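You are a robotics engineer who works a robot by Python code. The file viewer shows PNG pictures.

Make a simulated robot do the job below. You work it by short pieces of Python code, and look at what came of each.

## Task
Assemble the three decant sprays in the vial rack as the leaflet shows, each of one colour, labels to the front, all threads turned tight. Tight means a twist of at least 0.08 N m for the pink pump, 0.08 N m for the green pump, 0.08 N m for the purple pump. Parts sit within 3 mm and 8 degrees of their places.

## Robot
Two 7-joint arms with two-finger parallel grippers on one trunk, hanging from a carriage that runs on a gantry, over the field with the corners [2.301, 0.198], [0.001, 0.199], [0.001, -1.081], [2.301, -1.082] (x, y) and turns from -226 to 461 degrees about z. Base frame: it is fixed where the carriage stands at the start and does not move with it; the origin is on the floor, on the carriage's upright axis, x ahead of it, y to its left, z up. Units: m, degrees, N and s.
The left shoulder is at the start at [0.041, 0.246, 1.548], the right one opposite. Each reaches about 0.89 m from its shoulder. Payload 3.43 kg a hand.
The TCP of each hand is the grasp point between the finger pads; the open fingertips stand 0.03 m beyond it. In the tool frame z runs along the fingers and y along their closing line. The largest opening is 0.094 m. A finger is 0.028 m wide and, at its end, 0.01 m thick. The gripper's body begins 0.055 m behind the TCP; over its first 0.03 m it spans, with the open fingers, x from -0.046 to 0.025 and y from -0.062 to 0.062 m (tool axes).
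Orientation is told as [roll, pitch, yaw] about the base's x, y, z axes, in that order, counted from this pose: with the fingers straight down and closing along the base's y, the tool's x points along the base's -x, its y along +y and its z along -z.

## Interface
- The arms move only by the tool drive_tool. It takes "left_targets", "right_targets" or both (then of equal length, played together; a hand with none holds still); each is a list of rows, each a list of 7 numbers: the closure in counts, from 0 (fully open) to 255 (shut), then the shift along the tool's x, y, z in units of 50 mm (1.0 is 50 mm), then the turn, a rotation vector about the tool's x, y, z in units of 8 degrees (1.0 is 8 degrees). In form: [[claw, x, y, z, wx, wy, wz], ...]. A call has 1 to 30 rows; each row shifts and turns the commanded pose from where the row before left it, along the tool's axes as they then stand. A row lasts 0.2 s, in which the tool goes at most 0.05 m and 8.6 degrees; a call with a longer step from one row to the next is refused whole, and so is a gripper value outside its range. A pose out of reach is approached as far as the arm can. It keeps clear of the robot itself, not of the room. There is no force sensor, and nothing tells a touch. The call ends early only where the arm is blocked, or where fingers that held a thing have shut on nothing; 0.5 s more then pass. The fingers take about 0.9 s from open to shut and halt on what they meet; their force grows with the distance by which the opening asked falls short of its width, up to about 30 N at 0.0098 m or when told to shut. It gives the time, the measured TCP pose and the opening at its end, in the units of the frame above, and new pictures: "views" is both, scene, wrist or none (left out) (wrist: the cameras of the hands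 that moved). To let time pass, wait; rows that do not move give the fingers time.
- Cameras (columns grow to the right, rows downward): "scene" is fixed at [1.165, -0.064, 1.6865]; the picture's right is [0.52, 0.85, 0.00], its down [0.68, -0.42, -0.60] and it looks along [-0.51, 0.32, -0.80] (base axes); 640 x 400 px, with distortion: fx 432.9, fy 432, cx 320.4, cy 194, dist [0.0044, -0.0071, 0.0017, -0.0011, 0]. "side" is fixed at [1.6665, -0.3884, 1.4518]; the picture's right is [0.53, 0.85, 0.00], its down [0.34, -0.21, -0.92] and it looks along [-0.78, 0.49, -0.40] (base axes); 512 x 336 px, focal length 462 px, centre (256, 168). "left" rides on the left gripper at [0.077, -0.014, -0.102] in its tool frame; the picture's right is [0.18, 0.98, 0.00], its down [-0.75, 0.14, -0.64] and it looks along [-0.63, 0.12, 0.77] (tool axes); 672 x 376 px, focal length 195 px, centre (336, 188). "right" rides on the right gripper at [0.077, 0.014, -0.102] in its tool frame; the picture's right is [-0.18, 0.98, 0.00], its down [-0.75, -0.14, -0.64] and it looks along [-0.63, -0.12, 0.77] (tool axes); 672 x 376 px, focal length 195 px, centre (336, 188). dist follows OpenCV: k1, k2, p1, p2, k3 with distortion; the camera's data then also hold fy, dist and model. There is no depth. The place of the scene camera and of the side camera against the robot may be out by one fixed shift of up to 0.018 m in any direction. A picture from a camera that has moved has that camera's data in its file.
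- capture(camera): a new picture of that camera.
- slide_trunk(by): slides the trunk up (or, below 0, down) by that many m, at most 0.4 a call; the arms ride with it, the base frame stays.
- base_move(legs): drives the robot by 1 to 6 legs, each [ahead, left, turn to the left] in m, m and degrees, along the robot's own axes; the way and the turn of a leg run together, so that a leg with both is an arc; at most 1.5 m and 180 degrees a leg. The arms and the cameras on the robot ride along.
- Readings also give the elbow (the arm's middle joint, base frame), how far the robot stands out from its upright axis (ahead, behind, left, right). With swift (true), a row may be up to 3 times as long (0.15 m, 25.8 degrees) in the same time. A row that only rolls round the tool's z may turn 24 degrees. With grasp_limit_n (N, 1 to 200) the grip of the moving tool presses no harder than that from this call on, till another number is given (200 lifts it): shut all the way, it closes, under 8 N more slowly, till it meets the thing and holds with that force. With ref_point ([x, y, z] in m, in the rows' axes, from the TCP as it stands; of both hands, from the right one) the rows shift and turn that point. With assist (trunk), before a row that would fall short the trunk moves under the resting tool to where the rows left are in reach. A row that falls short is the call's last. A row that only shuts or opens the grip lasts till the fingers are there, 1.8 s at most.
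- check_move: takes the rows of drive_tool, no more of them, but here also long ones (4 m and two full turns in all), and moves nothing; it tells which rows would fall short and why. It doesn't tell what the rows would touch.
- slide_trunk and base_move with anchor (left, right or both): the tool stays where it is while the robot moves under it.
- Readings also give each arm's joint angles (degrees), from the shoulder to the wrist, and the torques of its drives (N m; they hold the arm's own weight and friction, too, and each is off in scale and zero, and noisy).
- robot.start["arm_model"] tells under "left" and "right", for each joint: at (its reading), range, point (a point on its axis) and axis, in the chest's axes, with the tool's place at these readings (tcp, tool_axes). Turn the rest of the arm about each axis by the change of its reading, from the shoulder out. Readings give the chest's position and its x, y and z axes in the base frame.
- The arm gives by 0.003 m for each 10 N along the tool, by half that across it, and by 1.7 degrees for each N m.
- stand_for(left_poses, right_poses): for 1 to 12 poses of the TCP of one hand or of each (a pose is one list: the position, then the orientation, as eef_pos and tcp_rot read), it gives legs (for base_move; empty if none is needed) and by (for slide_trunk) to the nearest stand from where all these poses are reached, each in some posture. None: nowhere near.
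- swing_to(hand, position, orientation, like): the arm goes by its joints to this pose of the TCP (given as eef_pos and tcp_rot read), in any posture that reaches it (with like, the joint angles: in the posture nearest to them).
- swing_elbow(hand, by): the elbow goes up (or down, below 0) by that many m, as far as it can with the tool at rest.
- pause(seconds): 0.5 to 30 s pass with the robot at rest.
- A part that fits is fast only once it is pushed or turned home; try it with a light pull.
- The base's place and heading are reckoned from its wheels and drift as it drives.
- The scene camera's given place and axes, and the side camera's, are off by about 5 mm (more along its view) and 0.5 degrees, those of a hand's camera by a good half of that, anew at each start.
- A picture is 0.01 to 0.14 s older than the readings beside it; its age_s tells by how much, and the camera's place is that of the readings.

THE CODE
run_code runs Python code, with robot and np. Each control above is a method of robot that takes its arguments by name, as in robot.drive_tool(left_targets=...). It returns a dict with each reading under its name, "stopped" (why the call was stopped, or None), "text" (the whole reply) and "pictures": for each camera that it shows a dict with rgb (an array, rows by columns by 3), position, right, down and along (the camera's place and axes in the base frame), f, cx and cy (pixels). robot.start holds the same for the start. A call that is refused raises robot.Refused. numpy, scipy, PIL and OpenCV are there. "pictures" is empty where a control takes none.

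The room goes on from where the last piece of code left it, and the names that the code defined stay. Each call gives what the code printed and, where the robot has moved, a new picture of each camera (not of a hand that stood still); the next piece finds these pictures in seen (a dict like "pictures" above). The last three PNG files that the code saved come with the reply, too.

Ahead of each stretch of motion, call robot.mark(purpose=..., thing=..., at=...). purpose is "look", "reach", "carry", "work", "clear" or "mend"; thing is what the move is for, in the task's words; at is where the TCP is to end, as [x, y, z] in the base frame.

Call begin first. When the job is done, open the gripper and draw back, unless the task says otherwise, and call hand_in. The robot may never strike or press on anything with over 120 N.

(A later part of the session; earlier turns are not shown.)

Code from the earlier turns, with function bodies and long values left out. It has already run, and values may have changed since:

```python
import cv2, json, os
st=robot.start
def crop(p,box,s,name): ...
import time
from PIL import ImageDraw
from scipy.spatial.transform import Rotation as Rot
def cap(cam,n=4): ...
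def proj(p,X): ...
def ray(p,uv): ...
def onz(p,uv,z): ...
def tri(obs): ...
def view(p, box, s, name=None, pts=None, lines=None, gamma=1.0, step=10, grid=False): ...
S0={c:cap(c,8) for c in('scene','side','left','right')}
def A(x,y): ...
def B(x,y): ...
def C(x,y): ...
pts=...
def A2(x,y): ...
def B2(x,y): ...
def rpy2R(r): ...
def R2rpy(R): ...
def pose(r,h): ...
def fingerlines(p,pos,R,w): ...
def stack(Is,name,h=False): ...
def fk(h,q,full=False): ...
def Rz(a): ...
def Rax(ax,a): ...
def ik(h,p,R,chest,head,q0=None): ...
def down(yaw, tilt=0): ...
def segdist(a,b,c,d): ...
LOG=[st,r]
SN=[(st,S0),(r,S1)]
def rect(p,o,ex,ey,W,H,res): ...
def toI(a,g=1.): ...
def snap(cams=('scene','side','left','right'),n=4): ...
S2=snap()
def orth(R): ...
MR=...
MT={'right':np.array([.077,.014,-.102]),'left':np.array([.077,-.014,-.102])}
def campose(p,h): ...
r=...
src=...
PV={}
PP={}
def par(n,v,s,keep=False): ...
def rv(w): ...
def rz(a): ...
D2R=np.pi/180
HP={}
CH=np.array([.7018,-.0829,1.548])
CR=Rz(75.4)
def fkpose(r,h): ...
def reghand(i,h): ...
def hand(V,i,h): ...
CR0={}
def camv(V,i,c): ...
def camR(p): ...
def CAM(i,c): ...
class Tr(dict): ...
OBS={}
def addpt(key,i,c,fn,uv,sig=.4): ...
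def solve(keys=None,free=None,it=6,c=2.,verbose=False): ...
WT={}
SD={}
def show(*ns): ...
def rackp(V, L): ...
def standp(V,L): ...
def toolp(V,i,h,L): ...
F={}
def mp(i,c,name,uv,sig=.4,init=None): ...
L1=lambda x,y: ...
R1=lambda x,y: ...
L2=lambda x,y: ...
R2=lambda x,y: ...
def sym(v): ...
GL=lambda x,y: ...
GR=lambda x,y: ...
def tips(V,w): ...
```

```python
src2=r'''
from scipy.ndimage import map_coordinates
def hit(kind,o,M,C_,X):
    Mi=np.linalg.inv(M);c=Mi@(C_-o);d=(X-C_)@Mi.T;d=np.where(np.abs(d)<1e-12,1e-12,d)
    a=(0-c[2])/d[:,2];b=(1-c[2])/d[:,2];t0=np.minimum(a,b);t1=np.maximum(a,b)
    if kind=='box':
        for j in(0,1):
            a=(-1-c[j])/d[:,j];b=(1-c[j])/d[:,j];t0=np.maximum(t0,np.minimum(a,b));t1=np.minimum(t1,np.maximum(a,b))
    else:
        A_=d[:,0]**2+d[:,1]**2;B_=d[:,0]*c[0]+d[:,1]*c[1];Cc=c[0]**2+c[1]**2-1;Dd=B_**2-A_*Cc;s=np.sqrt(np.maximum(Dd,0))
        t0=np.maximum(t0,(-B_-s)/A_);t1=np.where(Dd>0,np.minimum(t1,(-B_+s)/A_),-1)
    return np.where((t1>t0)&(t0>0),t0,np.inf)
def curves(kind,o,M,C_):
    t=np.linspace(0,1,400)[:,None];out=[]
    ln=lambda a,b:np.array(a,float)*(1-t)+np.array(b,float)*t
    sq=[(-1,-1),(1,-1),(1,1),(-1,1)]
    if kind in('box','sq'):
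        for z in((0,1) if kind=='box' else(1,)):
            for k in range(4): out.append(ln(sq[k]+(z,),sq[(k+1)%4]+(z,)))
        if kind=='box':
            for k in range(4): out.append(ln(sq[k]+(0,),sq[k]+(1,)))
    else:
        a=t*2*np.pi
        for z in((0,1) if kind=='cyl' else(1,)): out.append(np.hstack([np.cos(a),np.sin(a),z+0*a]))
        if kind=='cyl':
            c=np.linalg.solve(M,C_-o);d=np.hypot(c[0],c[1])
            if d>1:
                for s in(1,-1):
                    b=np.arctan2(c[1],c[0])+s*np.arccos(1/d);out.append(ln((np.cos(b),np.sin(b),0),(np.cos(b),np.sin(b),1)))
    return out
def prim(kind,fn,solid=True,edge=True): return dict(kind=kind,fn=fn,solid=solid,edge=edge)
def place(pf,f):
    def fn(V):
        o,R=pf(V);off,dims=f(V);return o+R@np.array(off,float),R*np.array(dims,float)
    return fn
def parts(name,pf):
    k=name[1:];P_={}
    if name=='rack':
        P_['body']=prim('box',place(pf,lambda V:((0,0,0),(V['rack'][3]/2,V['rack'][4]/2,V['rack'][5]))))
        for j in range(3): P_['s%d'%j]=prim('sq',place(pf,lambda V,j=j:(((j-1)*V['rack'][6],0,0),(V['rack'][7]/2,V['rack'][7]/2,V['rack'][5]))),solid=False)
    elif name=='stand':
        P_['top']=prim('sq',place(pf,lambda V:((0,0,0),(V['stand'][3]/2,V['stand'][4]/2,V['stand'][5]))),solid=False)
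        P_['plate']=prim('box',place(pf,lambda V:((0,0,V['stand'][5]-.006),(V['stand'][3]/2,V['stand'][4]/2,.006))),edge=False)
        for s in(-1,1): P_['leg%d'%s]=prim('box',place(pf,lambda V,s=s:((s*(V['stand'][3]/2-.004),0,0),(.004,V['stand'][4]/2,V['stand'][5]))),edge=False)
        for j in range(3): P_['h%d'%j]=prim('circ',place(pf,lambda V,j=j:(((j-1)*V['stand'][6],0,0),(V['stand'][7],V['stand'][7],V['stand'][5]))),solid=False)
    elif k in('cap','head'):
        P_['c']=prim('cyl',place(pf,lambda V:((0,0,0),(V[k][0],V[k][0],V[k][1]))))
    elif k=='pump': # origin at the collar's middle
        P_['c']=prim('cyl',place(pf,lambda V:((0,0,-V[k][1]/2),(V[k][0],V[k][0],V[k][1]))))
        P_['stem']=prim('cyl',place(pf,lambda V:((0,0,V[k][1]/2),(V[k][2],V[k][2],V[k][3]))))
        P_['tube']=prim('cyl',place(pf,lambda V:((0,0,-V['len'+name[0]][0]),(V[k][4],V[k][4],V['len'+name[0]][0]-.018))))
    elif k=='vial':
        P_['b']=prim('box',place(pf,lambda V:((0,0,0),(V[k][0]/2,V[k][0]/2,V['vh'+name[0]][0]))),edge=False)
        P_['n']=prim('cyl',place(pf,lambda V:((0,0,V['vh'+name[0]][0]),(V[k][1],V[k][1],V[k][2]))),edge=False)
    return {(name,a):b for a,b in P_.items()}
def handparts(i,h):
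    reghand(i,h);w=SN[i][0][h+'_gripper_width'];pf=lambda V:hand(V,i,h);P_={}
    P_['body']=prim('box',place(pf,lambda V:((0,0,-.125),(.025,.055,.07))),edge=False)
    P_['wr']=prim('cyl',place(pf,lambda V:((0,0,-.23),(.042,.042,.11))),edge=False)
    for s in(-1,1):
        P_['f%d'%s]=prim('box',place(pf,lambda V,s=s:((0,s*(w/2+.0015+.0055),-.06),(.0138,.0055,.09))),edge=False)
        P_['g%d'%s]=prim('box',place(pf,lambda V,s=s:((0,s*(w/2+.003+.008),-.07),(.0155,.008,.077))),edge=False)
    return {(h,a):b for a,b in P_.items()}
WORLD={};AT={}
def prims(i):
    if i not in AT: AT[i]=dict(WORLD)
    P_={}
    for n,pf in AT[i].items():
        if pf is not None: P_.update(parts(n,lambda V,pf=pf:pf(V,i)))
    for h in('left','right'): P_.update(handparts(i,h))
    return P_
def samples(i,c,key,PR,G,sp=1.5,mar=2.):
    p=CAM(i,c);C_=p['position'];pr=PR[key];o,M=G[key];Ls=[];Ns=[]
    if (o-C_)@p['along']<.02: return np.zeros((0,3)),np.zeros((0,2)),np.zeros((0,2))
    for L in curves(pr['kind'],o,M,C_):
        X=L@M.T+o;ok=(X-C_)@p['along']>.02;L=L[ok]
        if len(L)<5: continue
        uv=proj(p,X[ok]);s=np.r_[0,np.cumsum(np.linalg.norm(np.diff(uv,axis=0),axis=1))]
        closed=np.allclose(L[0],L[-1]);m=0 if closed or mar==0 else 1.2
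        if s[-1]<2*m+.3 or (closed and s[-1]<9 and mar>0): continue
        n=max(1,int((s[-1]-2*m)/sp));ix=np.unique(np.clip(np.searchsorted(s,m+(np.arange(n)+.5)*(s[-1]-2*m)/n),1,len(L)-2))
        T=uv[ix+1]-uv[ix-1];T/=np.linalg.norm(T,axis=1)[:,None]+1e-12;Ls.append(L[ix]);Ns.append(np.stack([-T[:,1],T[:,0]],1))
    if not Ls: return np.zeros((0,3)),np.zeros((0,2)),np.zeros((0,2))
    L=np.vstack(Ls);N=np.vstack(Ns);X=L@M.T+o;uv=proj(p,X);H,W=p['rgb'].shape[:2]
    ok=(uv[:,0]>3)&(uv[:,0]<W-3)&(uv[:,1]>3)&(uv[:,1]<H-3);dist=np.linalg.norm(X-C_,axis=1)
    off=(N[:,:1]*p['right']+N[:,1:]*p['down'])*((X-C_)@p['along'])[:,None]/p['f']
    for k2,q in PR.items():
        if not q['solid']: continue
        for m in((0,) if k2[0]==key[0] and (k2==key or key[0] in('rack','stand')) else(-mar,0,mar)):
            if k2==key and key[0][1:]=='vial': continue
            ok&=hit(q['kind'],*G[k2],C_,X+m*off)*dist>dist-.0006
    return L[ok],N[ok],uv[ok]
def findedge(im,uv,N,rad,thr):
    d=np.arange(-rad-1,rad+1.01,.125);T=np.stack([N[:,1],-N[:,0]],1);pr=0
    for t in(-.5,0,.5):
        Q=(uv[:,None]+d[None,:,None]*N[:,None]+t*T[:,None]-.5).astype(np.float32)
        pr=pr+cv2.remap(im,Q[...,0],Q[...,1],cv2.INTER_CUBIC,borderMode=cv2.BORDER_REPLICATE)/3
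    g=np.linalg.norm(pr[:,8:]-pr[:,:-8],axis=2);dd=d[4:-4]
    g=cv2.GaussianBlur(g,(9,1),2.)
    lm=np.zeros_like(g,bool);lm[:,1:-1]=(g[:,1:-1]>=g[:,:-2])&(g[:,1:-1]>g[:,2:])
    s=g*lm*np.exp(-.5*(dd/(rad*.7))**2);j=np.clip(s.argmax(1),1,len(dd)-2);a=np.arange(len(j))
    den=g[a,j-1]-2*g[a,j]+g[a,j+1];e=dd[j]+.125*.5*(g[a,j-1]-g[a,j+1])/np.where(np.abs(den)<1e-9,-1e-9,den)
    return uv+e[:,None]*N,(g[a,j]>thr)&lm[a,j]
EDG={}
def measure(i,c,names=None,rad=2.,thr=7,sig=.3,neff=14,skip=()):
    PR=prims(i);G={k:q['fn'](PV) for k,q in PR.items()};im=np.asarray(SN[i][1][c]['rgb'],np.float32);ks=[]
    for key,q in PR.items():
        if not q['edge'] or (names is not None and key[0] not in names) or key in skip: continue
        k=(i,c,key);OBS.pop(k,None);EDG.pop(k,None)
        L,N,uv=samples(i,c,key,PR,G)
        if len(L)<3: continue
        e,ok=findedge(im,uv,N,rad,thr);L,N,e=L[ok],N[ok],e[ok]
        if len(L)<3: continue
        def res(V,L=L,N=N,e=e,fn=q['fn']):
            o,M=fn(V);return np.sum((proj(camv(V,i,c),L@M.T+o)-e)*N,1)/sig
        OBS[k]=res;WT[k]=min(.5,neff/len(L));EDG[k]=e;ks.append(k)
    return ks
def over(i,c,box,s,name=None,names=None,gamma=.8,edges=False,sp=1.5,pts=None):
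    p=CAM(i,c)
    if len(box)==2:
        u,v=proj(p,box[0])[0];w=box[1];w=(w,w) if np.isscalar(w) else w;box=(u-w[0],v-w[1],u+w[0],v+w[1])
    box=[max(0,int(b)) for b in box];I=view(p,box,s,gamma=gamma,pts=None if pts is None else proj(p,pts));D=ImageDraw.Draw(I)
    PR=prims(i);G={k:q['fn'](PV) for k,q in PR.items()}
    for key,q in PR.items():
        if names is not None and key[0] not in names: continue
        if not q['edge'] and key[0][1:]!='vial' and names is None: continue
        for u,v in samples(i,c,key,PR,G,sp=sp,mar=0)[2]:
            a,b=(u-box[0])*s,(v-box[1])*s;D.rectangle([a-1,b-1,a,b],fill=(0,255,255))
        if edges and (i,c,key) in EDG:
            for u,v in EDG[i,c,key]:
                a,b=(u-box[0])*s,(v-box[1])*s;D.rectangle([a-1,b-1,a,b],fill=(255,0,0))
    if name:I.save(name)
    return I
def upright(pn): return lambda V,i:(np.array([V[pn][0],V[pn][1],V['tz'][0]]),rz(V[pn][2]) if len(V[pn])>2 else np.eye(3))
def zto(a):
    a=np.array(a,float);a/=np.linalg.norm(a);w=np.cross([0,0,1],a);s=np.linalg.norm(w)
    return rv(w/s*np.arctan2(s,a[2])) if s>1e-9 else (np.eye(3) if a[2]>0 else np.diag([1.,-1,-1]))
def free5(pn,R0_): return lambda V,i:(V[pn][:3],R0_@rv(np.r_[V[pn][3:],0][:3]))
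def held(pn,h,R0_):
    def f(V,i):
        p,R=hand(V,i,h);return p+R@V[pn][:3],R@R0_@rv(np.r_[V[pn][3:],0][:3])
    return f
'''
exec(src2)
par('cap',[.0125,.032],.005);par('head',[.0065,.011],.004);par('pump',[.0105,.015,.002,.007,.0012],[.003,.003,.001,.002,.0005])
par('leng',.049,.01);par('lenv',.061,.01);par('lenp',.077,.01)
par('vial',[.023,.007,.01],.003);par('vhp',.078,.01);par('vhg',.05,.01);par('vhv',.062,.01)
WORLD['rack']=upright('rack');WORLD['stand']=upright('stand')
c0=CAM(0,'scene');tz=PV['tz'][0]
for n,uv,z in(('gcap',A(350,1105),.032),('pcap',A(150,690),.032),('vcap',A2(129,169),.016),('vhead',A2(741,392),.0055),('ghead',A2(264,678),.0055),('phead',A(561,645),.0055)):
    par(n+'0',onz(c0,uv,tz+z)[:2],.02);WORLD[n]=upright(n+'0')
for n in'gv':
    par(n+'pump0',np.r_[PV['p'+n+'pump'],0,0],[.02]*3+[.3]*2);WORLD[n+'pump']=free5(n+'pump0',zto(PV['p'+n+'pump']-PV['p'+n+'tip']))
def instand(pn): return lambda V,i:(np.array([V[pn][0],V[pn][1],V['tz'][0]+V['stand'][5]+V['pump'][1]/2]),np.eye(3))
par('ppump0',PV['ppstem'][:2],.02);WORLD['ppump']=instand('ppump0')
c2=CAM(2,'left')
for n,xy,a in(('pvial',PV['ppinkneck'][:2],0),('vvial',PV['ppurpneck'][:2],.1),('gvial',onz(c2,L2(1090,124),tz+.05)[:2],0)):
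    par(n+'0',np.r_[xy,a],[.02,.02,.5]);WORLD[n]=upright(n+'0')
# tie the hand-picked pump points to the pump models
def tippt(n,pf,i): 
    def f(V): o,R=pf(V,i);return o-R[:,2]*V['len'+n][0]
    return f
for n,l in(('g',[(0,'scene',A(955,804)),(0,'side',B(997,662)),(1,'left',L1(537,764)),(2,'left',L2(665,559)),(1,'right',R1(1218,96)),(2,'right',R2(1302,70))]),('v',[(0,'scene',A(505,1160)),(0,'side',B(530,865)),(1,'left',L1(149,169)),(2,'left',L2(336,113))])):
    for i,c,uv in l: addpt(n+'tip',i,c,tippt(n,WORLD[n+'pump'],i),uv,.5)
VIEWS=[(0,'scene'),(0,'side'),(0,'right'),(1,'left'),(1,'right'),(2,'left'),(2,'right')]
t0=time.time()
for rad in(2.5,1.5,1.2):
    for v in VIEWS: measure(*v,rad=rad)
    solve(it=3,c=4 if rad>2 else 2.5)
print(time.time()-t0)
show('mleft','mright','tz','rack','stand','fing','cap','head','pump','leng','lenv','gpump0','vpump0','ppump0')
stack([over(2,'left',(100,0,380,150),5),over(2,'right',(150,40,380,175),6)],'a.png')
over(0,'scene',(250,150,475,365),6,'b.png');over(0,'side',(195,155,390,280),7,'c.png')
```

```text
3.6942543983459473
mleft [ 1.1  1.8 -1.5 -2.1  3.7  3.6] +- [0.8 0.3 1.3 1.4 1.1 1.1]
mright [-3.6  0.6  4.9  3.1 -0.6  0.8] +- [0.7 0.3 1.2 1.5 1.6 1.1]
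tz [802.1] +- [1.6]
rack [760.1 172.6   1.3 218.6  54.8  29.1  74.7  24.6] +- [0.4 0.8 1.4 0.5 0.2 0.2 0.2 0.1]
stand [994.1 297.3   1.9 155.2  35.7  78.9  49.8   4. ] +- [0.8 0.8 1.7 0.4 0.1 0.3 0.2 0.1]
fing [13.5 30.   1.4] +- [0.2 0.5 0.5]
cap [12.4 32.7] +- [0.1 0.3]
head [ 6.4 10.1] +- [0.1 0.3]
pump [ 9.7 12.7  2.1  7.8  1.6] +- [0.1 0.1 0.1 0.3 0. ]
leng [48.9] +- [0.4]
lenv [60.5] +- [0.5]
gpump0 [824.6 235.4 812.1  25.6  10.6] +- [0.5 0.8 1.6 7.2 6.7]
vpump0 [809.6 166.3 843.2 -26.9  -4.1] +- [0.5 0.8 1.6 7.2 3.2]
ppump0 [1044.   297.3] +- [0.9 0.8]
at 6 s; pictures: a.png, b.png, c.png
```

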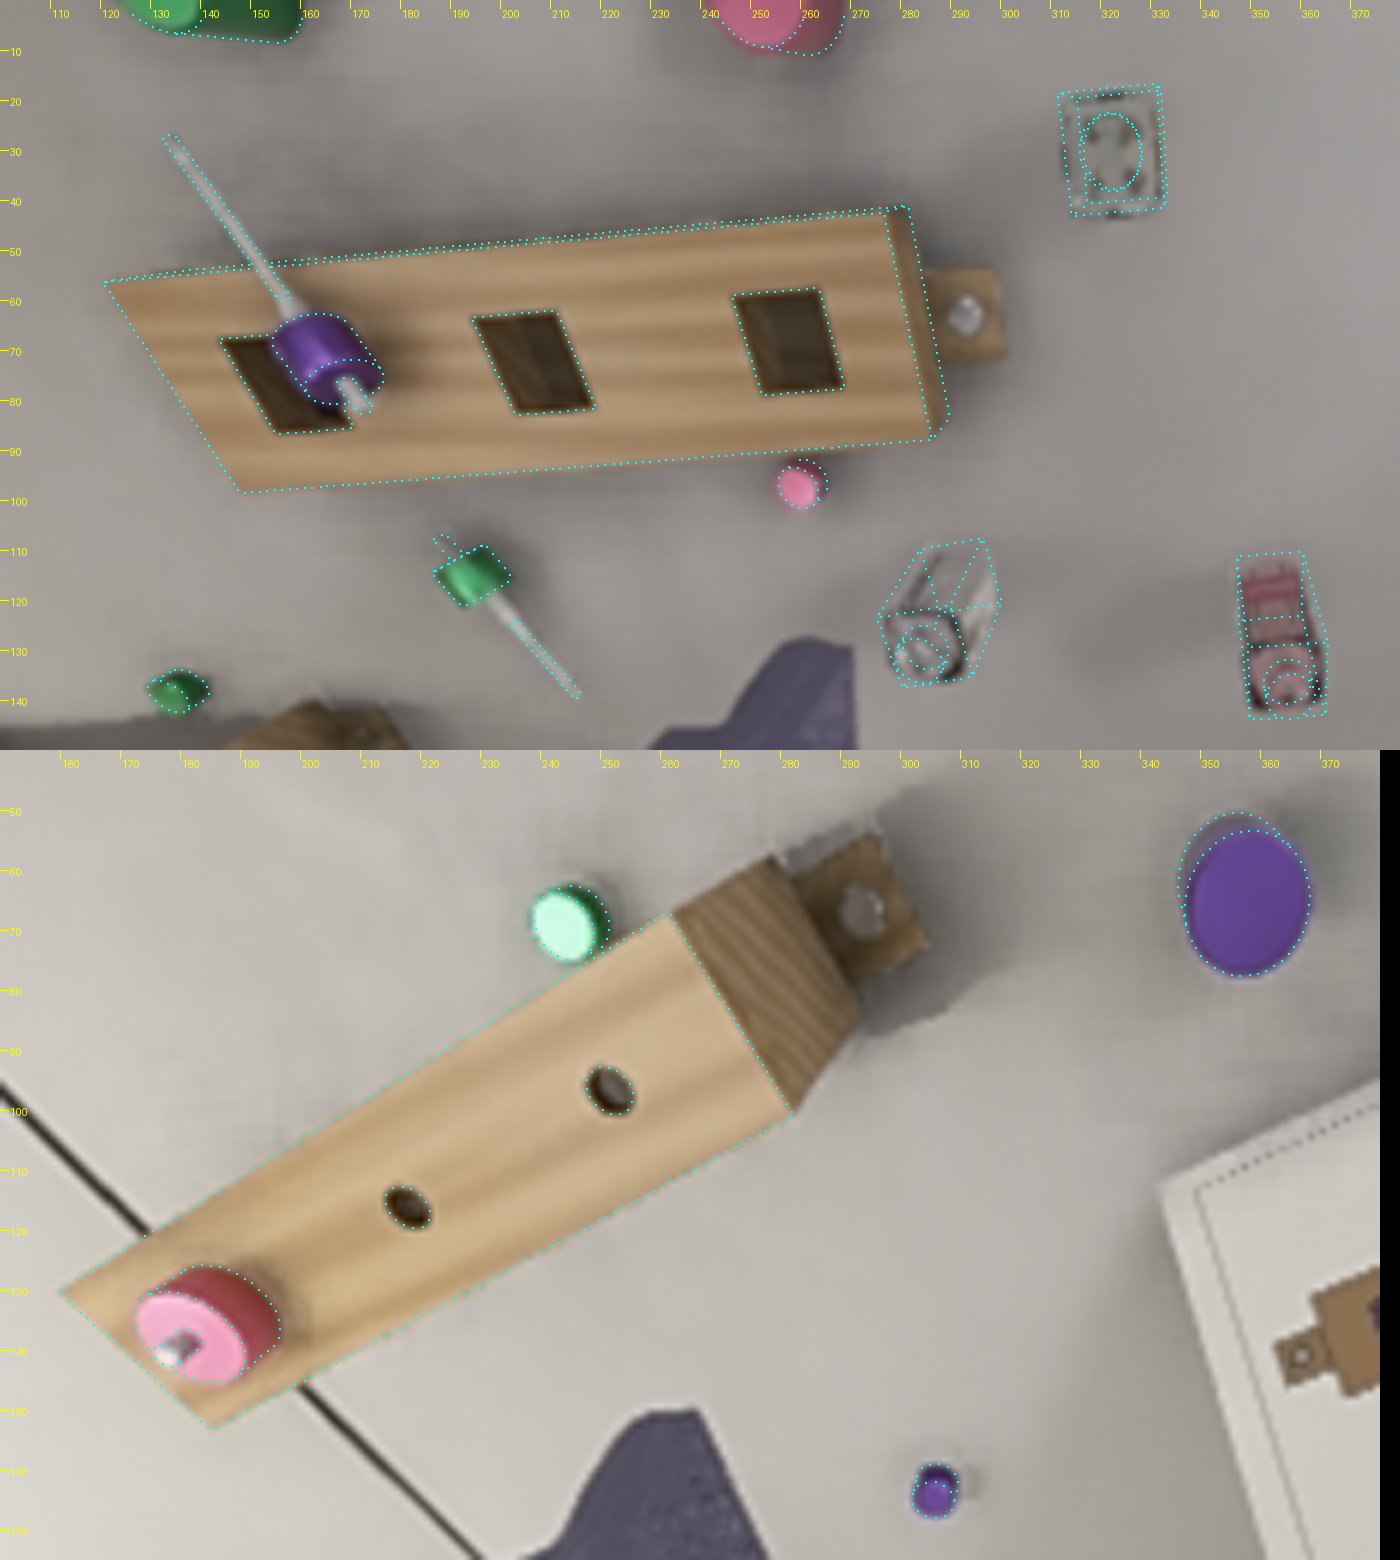

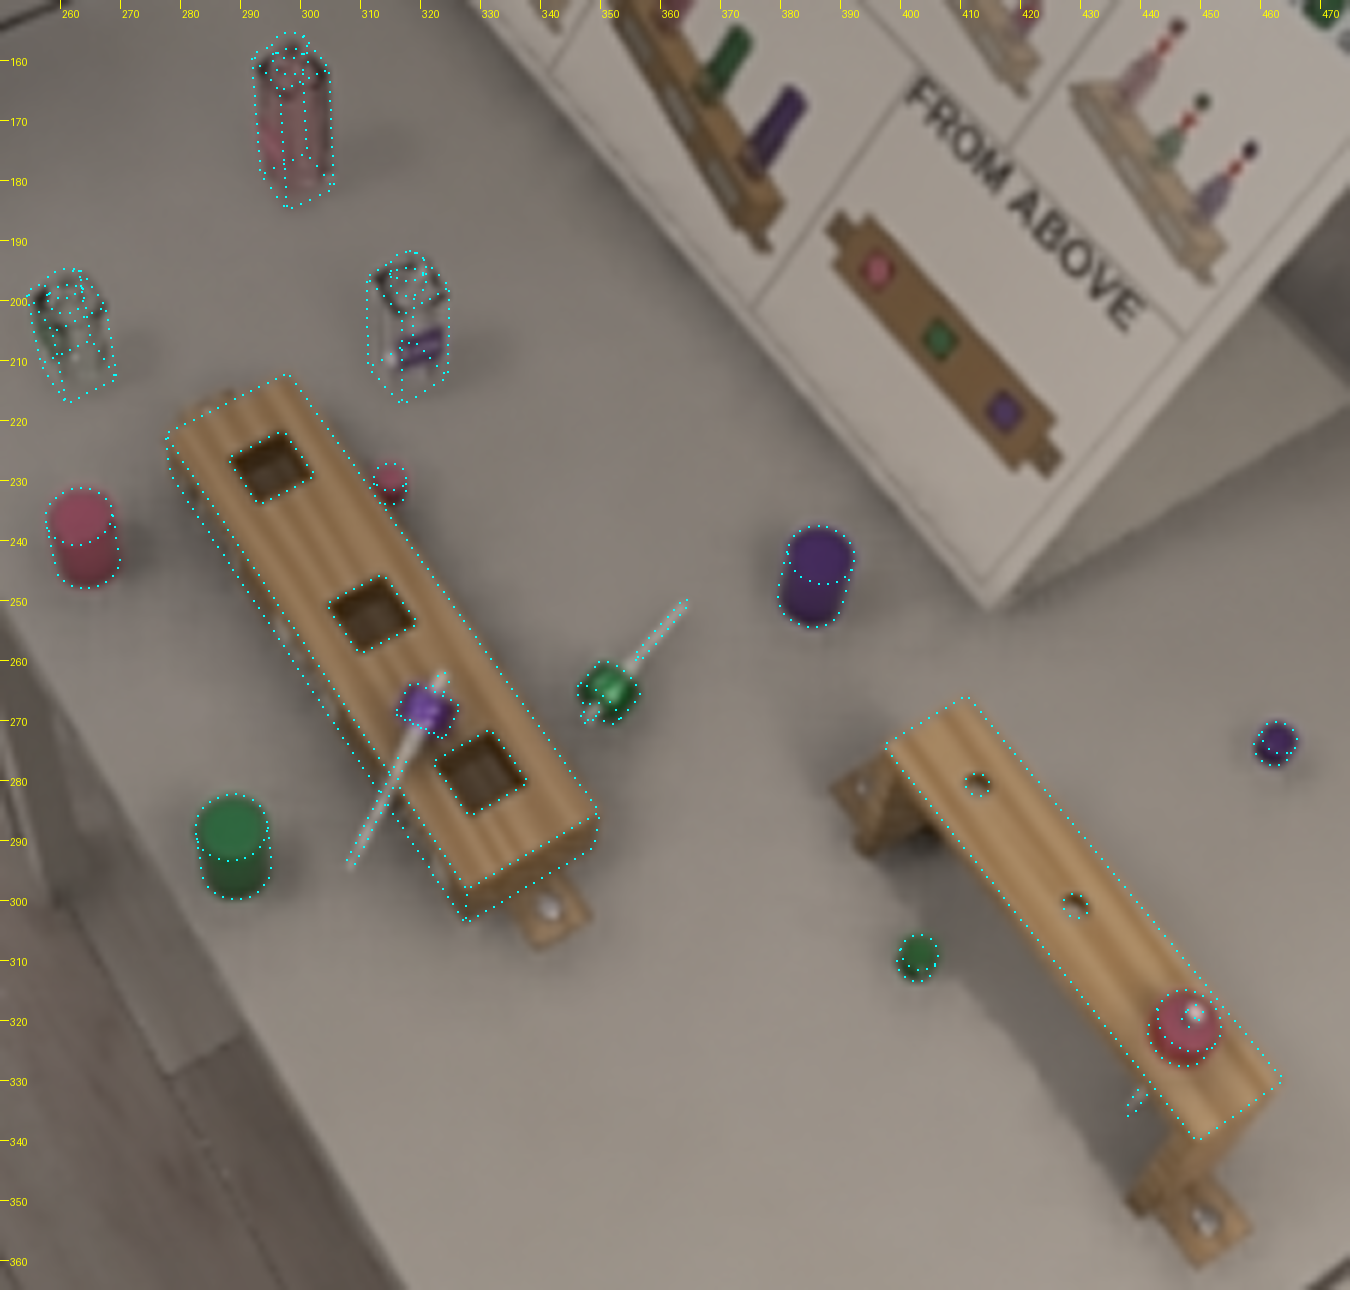

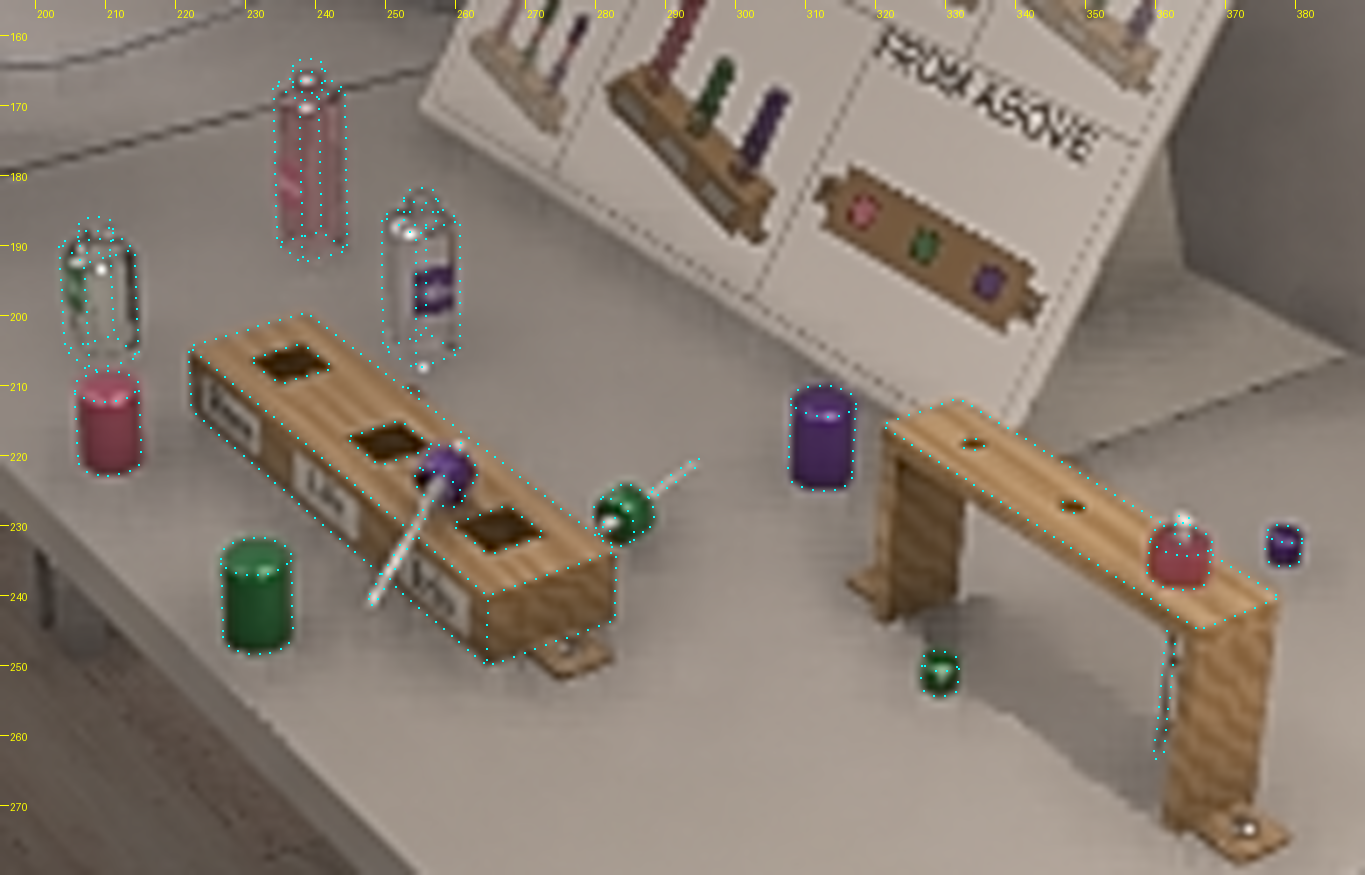

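```python
src3=r'''
from scipy.ndimage import gaussian_filter1d
def rlog(R): return Rot.from_matrix(R).as_rotvec()
def claw(w): return float(np.clip(255*(1-w/.094),0,255))
def path(start,wps,v=.032,w=7.,blend=1.0,ease=1.5):
    # wps: (pos,R[,v]); returns poses, one for each row, with rounded corners and soft ends
    ps=[start]+[(np.array(x[0],float),x[1]) for x in wps];T=[0]
    for k,x in enumerate(wps):
        vv=x[2] if len(x)>2 else v
        T.append(T[-1]+max(np.linalg.norm(ps[k+1][0]-ps[k][0])/vv,np.linalg.norm(rlog(ps[k][1].T@ps[k+1][1]))/D2R/w,1e-6))
    def at(t):
        t=np.clip(t,0,T[-1]);k=min(np.searchsorted(T,t,side='right')-1,len(wps)-1);f=(t-T[k])/(T[k+1]-T[k])
        return ps[k][0]*(1-f)+ps[k+1][0]*f,ps[k][1]@rv(f*rlog(ps[k][1].T@ps[k+1][1]))
    n=int(np.ceil(T[-1]+2*blend));out=[]
    for t in np.linspace(-blend,T[-1]+blend,n+1)[1:]:
        L=[at(t+d) for d in np.linspace(-blend,blend,15)];out.append((np.mean([l[0] for l in L],0),orth(np.mean([l[1] for l in L],0))))
    return out
def rows(start,poses,ws):
    out=[];p,R=start
    for (p2,R2),w in zip(poses,ws):
        out.append([claw(w)]+[float(x) for x in R.T@(p2-p)/.05]+[float(x) for x in rlog(R.T@R2)/D2R/8]);p,R=p2,R2
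    return out
def boxpts(c,hf,n=5):
    g=[np.linspace(-1,1,max(2,int(2*h/.006)+1)) for h in hf];P_=np.stack(np.meshgrid(*g),-1).reshape(-1,3)
    return P_[np.abs(P_).max(1)==1]*hf+c
def handpts(h,w):
    L=[boxpts((0,0,-.09),(.025,max(.05,w/2+.018),.035)),boxpts((-.035,0,-.08),(.011,.02,.022)),boxpts((0,0,-.175),(.045,.045,.055)),boxpts((.083,MT[h][1],-.112),(.025,.025,.025))]
    for s in(-1,1): L+=[boxpts((0,s*(w/2+.006),0),(.014,.006,.03)),boxpts((0,s*(w/2+.011),-.025),(.0155,.009,.032))]
    return np.vstack(L)
def sdist(kind,o,M,X):
    d=np.linalg.norm(M,axis=0);L=(X-o)@(M/d);z=np.abs(L[:,2]-d[2]/2)-d[2]/2
    q=np.stack([np.abs(L[:,0])-d[0],np.abs(L[:,1])-d[1],z],1) if kind=='box' else np.stack([np.hypot(L[:,0],L[:,1])-d[0],z],1)
    return (np.linalg.norm(np.maximum(q,0),axis=1)+np.minimum(q.max(1),0)).min()
HOLD={'left':None,'right':None}
def clear(h,poses,ws,other=None):
    i=len(SN)-1;reghand(i,'left');reghand(i,'right');G=[];HPt=np.zeros((0,3));o2='left' if h=='right' else 'right'
    for n,pf in WORLD.items():
        if pf is None or n==HOLD[o2]: continue
        for k,q in parts(n,lambda V:pf(V,i)).items():
            if not q['solid']: continue
            o,M=q['fn'](PV)
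            if n==HOLD[h]:
                p,R=hand(PV,i,h);X=np.vstack([c[::25] for c in curves(q['kind'],o,M,o+[1,0,0])])@M.T+o;HPt=np.vstack([HPt,(X-p)@R])
            else: G.append((n,q['kind'],o,M))
    ez=np.array([0,.5,.866]);G.append(('leaflet','box',np.array([.655,.383,.802]),np.stack([[.217,0,0],np.cross(ez,[1,0,0])*.004,ez*.30],1)))
    G.append(('table','box',np.array([.7,.33,PV['tz'][0]-.03]),np.diag([1,.29,.03])))
    res={}
    for j,((p,R),w) in enumerate(zip(poses,ws)):
        po,Ro=CMD[o2] if other is None else other[j]
        G2=G+[('otherhand','box',po-Ro[:,2]*.23+Ro[:,0]*.03,Ro*[.078,.062,.18]),('otherhand','box',po-Ro[:,2]*.06,Ro*[.016,GW[o2]/2+.02,.09])]
        for tag,L in(('',handpts(h,max(w,LOG[-1][h+'_gripper_width'] if HOLD[h] else 0))),('held-',HPt)):
            if not len(L): continue
            X=L@R.T+p
            for n,k,o,M in G2:
                d=sdist(k,o,M,X)
                if d<res.get(tag+n,(.025,))[0]: res[tag+n]=(d,j)
    return {k:(round(float(d)*1000,1),j) for k,(d,j) in res.items()}
def prep(plans):
    n=max(len(p[0]) for p in plans.values());out={}
    for h,pl in plans.items():
        poses=list(pl[0])+[pl[0][-1]]*(n-len(pl[0]));w=pl[1] if len(pl)>1 and pl[1] is not None else GW[h]
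        ws=[w]*n if np.isscalar(w) else list(w)+[w[-1]]*(n-len(w));out[h]=(poses,ws[:n])
    return out,n
def check(**plans):
    pp,n=prep(plans);print('rows',n)
    for h,(poses,ws) in pp.items():
        o2='left' if h=='right' else 'right';print(h,'clearance',clear(h,poses,ws,pp[o2][0] if o2 in pp else None))
    k=int(np.ceil(n/30));ix=sorted(set(range(n-1,-1,-k)))
    c=robot.check_move(**{h+'_targets':rows(CMD[h],[a[j] for j in ix],[b[j] for j in ix]) for h,(a,b) in pp.items()});print(c['text']);return c
def brief(r,hs):
    for h in hs:
        p,R=pose(r,h);pf,Rf=fkpose(r,h)
        print(h,'t',r['time'],'pos',p,r[h+'_tcp_rot'],'eef-cmd',np.round((p-CMD[h][0])*1000,1),'fk-cmd',np.round((pf-CMD[h][0])*1000,1),'rot',np.round(rlog(R@CMD[h][1].T)/D2R,2),'w',r[h+'_gripper_width'],'\n   q',r[h+'_joint angles'],'tau',r[h+'_joint torques'],'trunk',r['trunk travel left (down, up)'][1])
    if r['stopped']: print('STOPPED',r['stopped'],r['text'])
    ex=[k for k in r if k not in st]
    if ex: print({k:r[k] for k in ex})
def go(opts=None,quiet=False,**plans):
    pp,n=prep(plans);m=int(np.ceil(n/30));cut=np.linspace(0,n,m+1).astype(int)
    for a,b in zip(cut[:-1],cut[1:]):
        r=robot.drive_tool(**{h+'_targets':rows(CMD[h],P_[a:b],W[a:b]) for h,(P_,W) in pp.items()},**(opts or {}))
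        for h,(P_,W) in pp.items(): CMD[h]=P_[b-1];GW[h]=W[b-1]
        LOG.append(r);CMDLOG.append((len(LOG)-1,dict(CMD)))
        if r['stopped']:
            brief(r,pp);raise RuntimeError('stopped')
    if not quiet: brief(r,pp)
    return r
def grip(h,w,N=None,n=1): return go(opts={'grasp_limit_n':N} if N else None,**{h:([CMD[h]]*n,w)})
'''
exec(src3)
CMDLOG=[]
CMD={h:hand(PV,2,h) for h in('left','right')};GW={'left':.094,'right':.094}
for h in CMD: print(CMD[h][0],R2rpy(CMD[h][1]))
o,Rv=WORLD['vpump'](PV,2);ax=Rv[:,2];az=np.degrees(np.arctan2(ax[1],ax[0]));el=np.degrees(np.arcsin(ax[2]));print(o,az,el)
o2,Rg=WORLD['gpump'](PV,2);ax2=Rg[:,2];print(o2,np.degrees(np.arctan2(ax2[1],ax2[0])),np.degrees(np.arcsin(ax2[2])))
Rgr=down(az,-22);gv=np.array([-.004,0,.0238]);pg=o-Rgr@gv
pl=path(CMD['right'],[(pg+[0,.01,.075],Rgr),(pg+[0,0,.03],Rgr,.02)])
check(right=(pl,.038));print(pg)
print(clear('right',[(pg,Rgr)],[.038]))
```

```text
[0.578  0.2122 1.0478] [ 0.0177 -0.018  75.4662]
[0.8678 0.3484 1.0107] [ 0.0048 -0.0232 75.3946]
[0.8096 0.1663 0.8432] 119.27333761986438 21.61994641783825
[0.8246 0.2354 0.8121] -70.89117796607624 -0.7952026639656403
rows 12
right clearance {'vpump': (17.3, 11)}
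right hand would fall short: row 6, 7, 8 (row 6: the arm would meet the robot's body; short by 0.009 m and 2.0 degrees; another posture of the arm reaches the last pose; with assist the robot looks for a place from which the rows are in reach)
[0.807  0.1709 0.8668]
{'rack': (2.5, 0), 'vpump': (9.4, 0)}
at 6 s; pictures: scene, side
```

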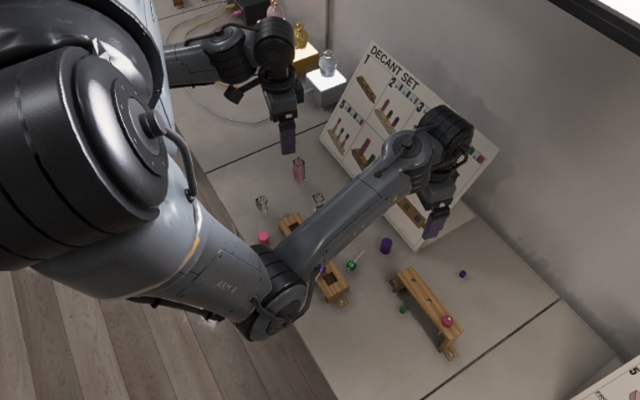

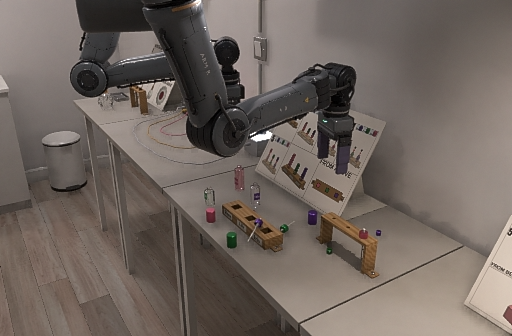

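```python
for t in(22,17,12):
    Rgr=down(az,-t);xg=-.003;zg=.03-(.0095-(xg+.014)*np.sin(t*D2R))/np.cos(t*D2R);gv=np.array([xg,0,zg]);pg=o-Rgr@gv
    pl=path(CMD['right'],[(pg+[0,.01,.075],down(az-5,-t*.5)),(pg+[0,0,.03],Rgr,.02),(pg,Rgr,.02)])
    print(t,gv);c=check(right=(pl,.038))
print(c)
```

```text
22 [-0.003   0.      0.0242]
rows 12
right clearance {'vpump': (9.4, 11), 'rack': (2.5, 11)}
every row is in reach
17 [-0.003   0.      0.0234]
rows 12
right clearance {'vpump': (9.4, 11), 'rack': (2.5, 11)}
every row is in reach
12 [-0.003   0.      0.0226]
rows 12
right clearance {'vpump': (9.3, 10), 'rack': (2.5, 11)}
every row is in reach
{'stopped': None, 'text': 'every row is in reach', 'every row is in reach': '', 'pictures': {}}
at 6 s; pictures: scene, side
```

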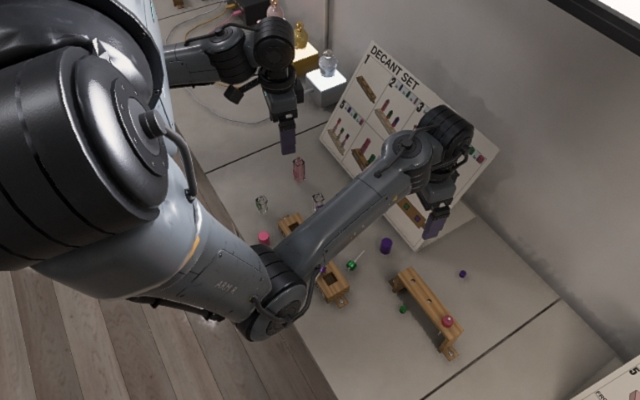

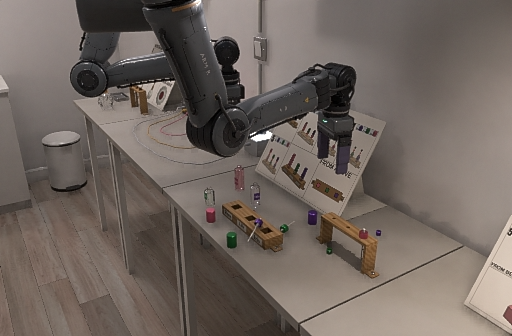

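```python
t=17;Rgr=down(az,-t);gv=np.array([-.003,0,.0234]);pg=o-Rgr@gv
pl=path(CMD['right'],[(pg+[0,.01,.075],down(az-5,-t*.5)),(pg+[0,0,.025],Rgr,.02)])
robot.mark(purpose='reach',thing='purple pump',at=pg.tolist())
go(right=(pl,.038))
S=snap();i=len(SN)-1
def locate(i,cams,names=None,extra=(),rads=(3,2,1.2)):
    for rad in rads:
        ks=[]
        for c in cams: ks+=measure(i,c,names=names,rad=rad)
        ks+=[k for k in OBS if k[0]==i and k not in WT]
        solve(ks,free=['h%d%s'%(i,h) for h in('left','right')]+list(extra),it=3,c=6 if rad>2 else 2.5)
    for c in cams:
        if (i,c) not in VIEWS: VIEWS.append((i,c))
    e=np.concatenate([OBS[k](PV) for k in ks]);print('fit',i,cams,len(e),'median px',round(float(np.median(np.abs(e))*.3),2))
over(i,'right',(180,20,500,240),4,'a.png',sp=2.5)
```

```text
right t 8.1 pos [0.8083 0.1704 0.8914] [-0.1, 16.9, 119.1] eef-cmd [ 0.7  0.6 -0.1] fk-cmd [-0.6 -0.7  0.1] rot [ 0.13 -0.03 -0.14] w 0.0379 
   q [-2.8, 1.9, -40.2, 86.4, -7.9, -100.0, 4.5] tau [6.69, -5.57, 0.73, 7.76, 0.04, -0.42, 0.03] trunk 0.06
{"right joints allow a turn about the tool's z of": [230.0, -170.0]}
snap 3
at 8 s; pictures: scene, right, side, a.png
```

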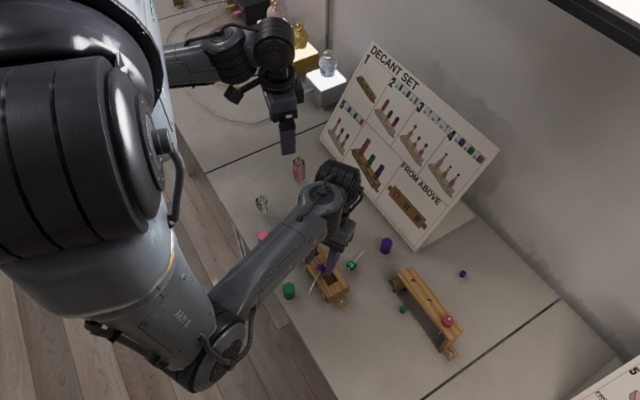

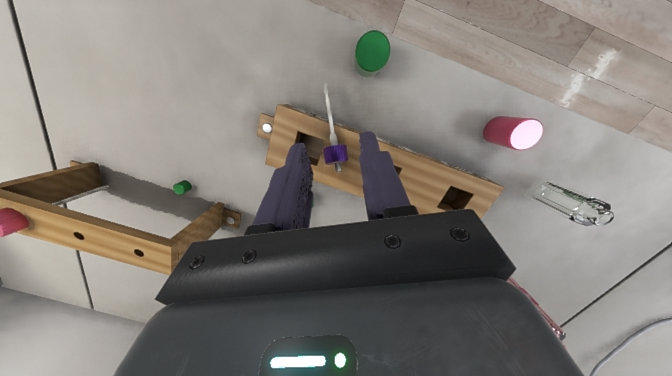

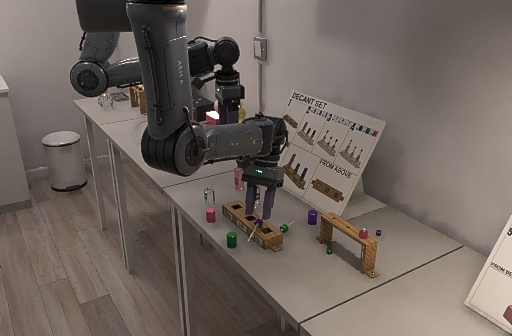

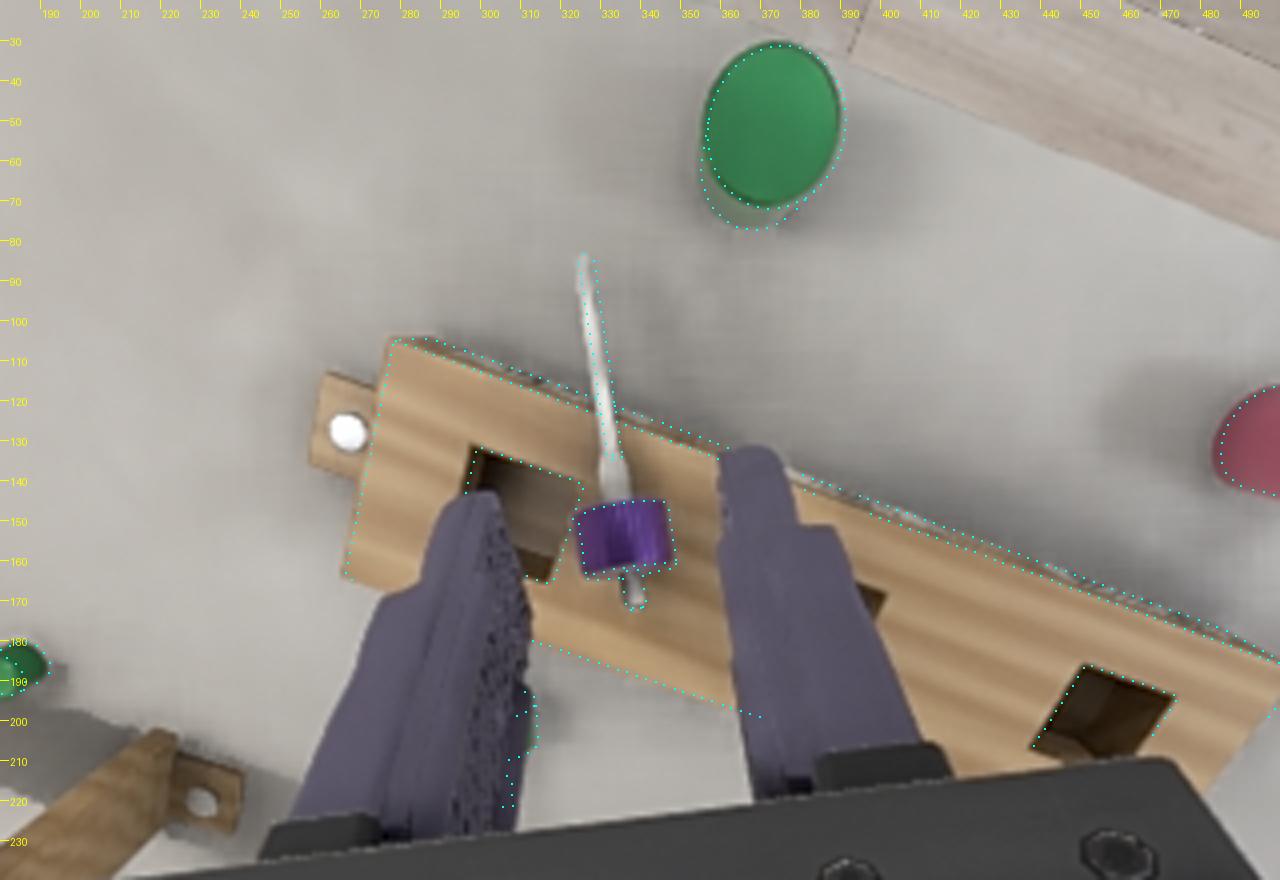

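```python
locate(i,['right'],extra=['mright'])
def refit(views=None,it=3):
    for v in (views or VIEWS): measure(*v,rad=1.2,names=VN.get(v))
    solve(it=it,c=2.5)
VN={}
refit();refit()
show('mleft','mright','h3right','tz','rack','stand','fing','cap','head','pump','leng','lenv','gpump0','vpump0','ppump0')
def intool(n,h,i=None):
    i=len(SN)-1 if i is None else i
    p,R=hand(PV,i,h);o,Ro=WORLD[n](PV,i);return R.T@(o-p),R.T@Ro[:,2]
print(intool('vpump','right'),hand(PV,i,'right')[0]-CMD['right'][0])
over(i,'right',(280,70,400,190),9,'a.png',sp=2.5)
stack([over(i,'right',(520,170,630,240),9,sp=2.5),view(S['right'],(520,170,630,240),9)],'b.png')
over(i,'side',(hand(PV,i,'right')[0],45),11,'c.png',names=['right','vpump'],gamma=.6)
```

```text
fit 3 ['right'] 1170 median px 0.24
mleft [ 0.8  1.9 -1.  -1.9  3.7  4.3] +- [0.7 0.2 1.1 1.2 1.1 1. ]
mright [-4.   0.3  5.4  3.8 -2.2  1.1] +- [0.6 0.2 1.  1.1 1.  1. ]
h3right [-0.6  0.2 -0.3 -0.1  0.3  0.1] +- [0.4 0.3 0.3 0.7 0.6 0.6]
tz [801.4] +- [1.3]
rack [760.5 173.1   1.6 218.7  55.   29.2  74.7  24.7] +- [0.3 0.6 1.2 0.4 0.2 0.2 0.1 0.1]
stand [994.5 298.    2.7 155.2  35.7  79.3  49.8   4. ] +- [0.6 0.6 1.5 0.4 0.1 0.2 0.1 0. ]
fing [13.5 29.8  1.2] +- [0.2 0.5 0.4]
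cap [12.5 32.8] +- [0.  0.2]
head [ 6.4 10.4] +- [0.1 0.2]
pump [ 9.8 12.8  2.1  7.3  1.6] +- [0.  0.1 0.1 0.2 0. ]
leng [48.8] +- [0.4]
lenv [60.5] +- [0.4]
gpump0 [825.  236.  811.6  24.6  12.3] +- [0.4 0.6 1.3 7.4 5.9]
vpump0 [809.9 166.8 842.7 -20.8  -6.9] +- [0.4 0.6 1.3 5.  2.5]
ppump0 [1044.3  298.1] +- [0.6 0.6]
(array([-0.0107, -0.0011,  0.0474]), array([-0.7801,  0.0074, -0.6256])) [-0.0005 -0.0005 -0.0003]
at 8 s; pictures: a.png, b.png, c.png
```

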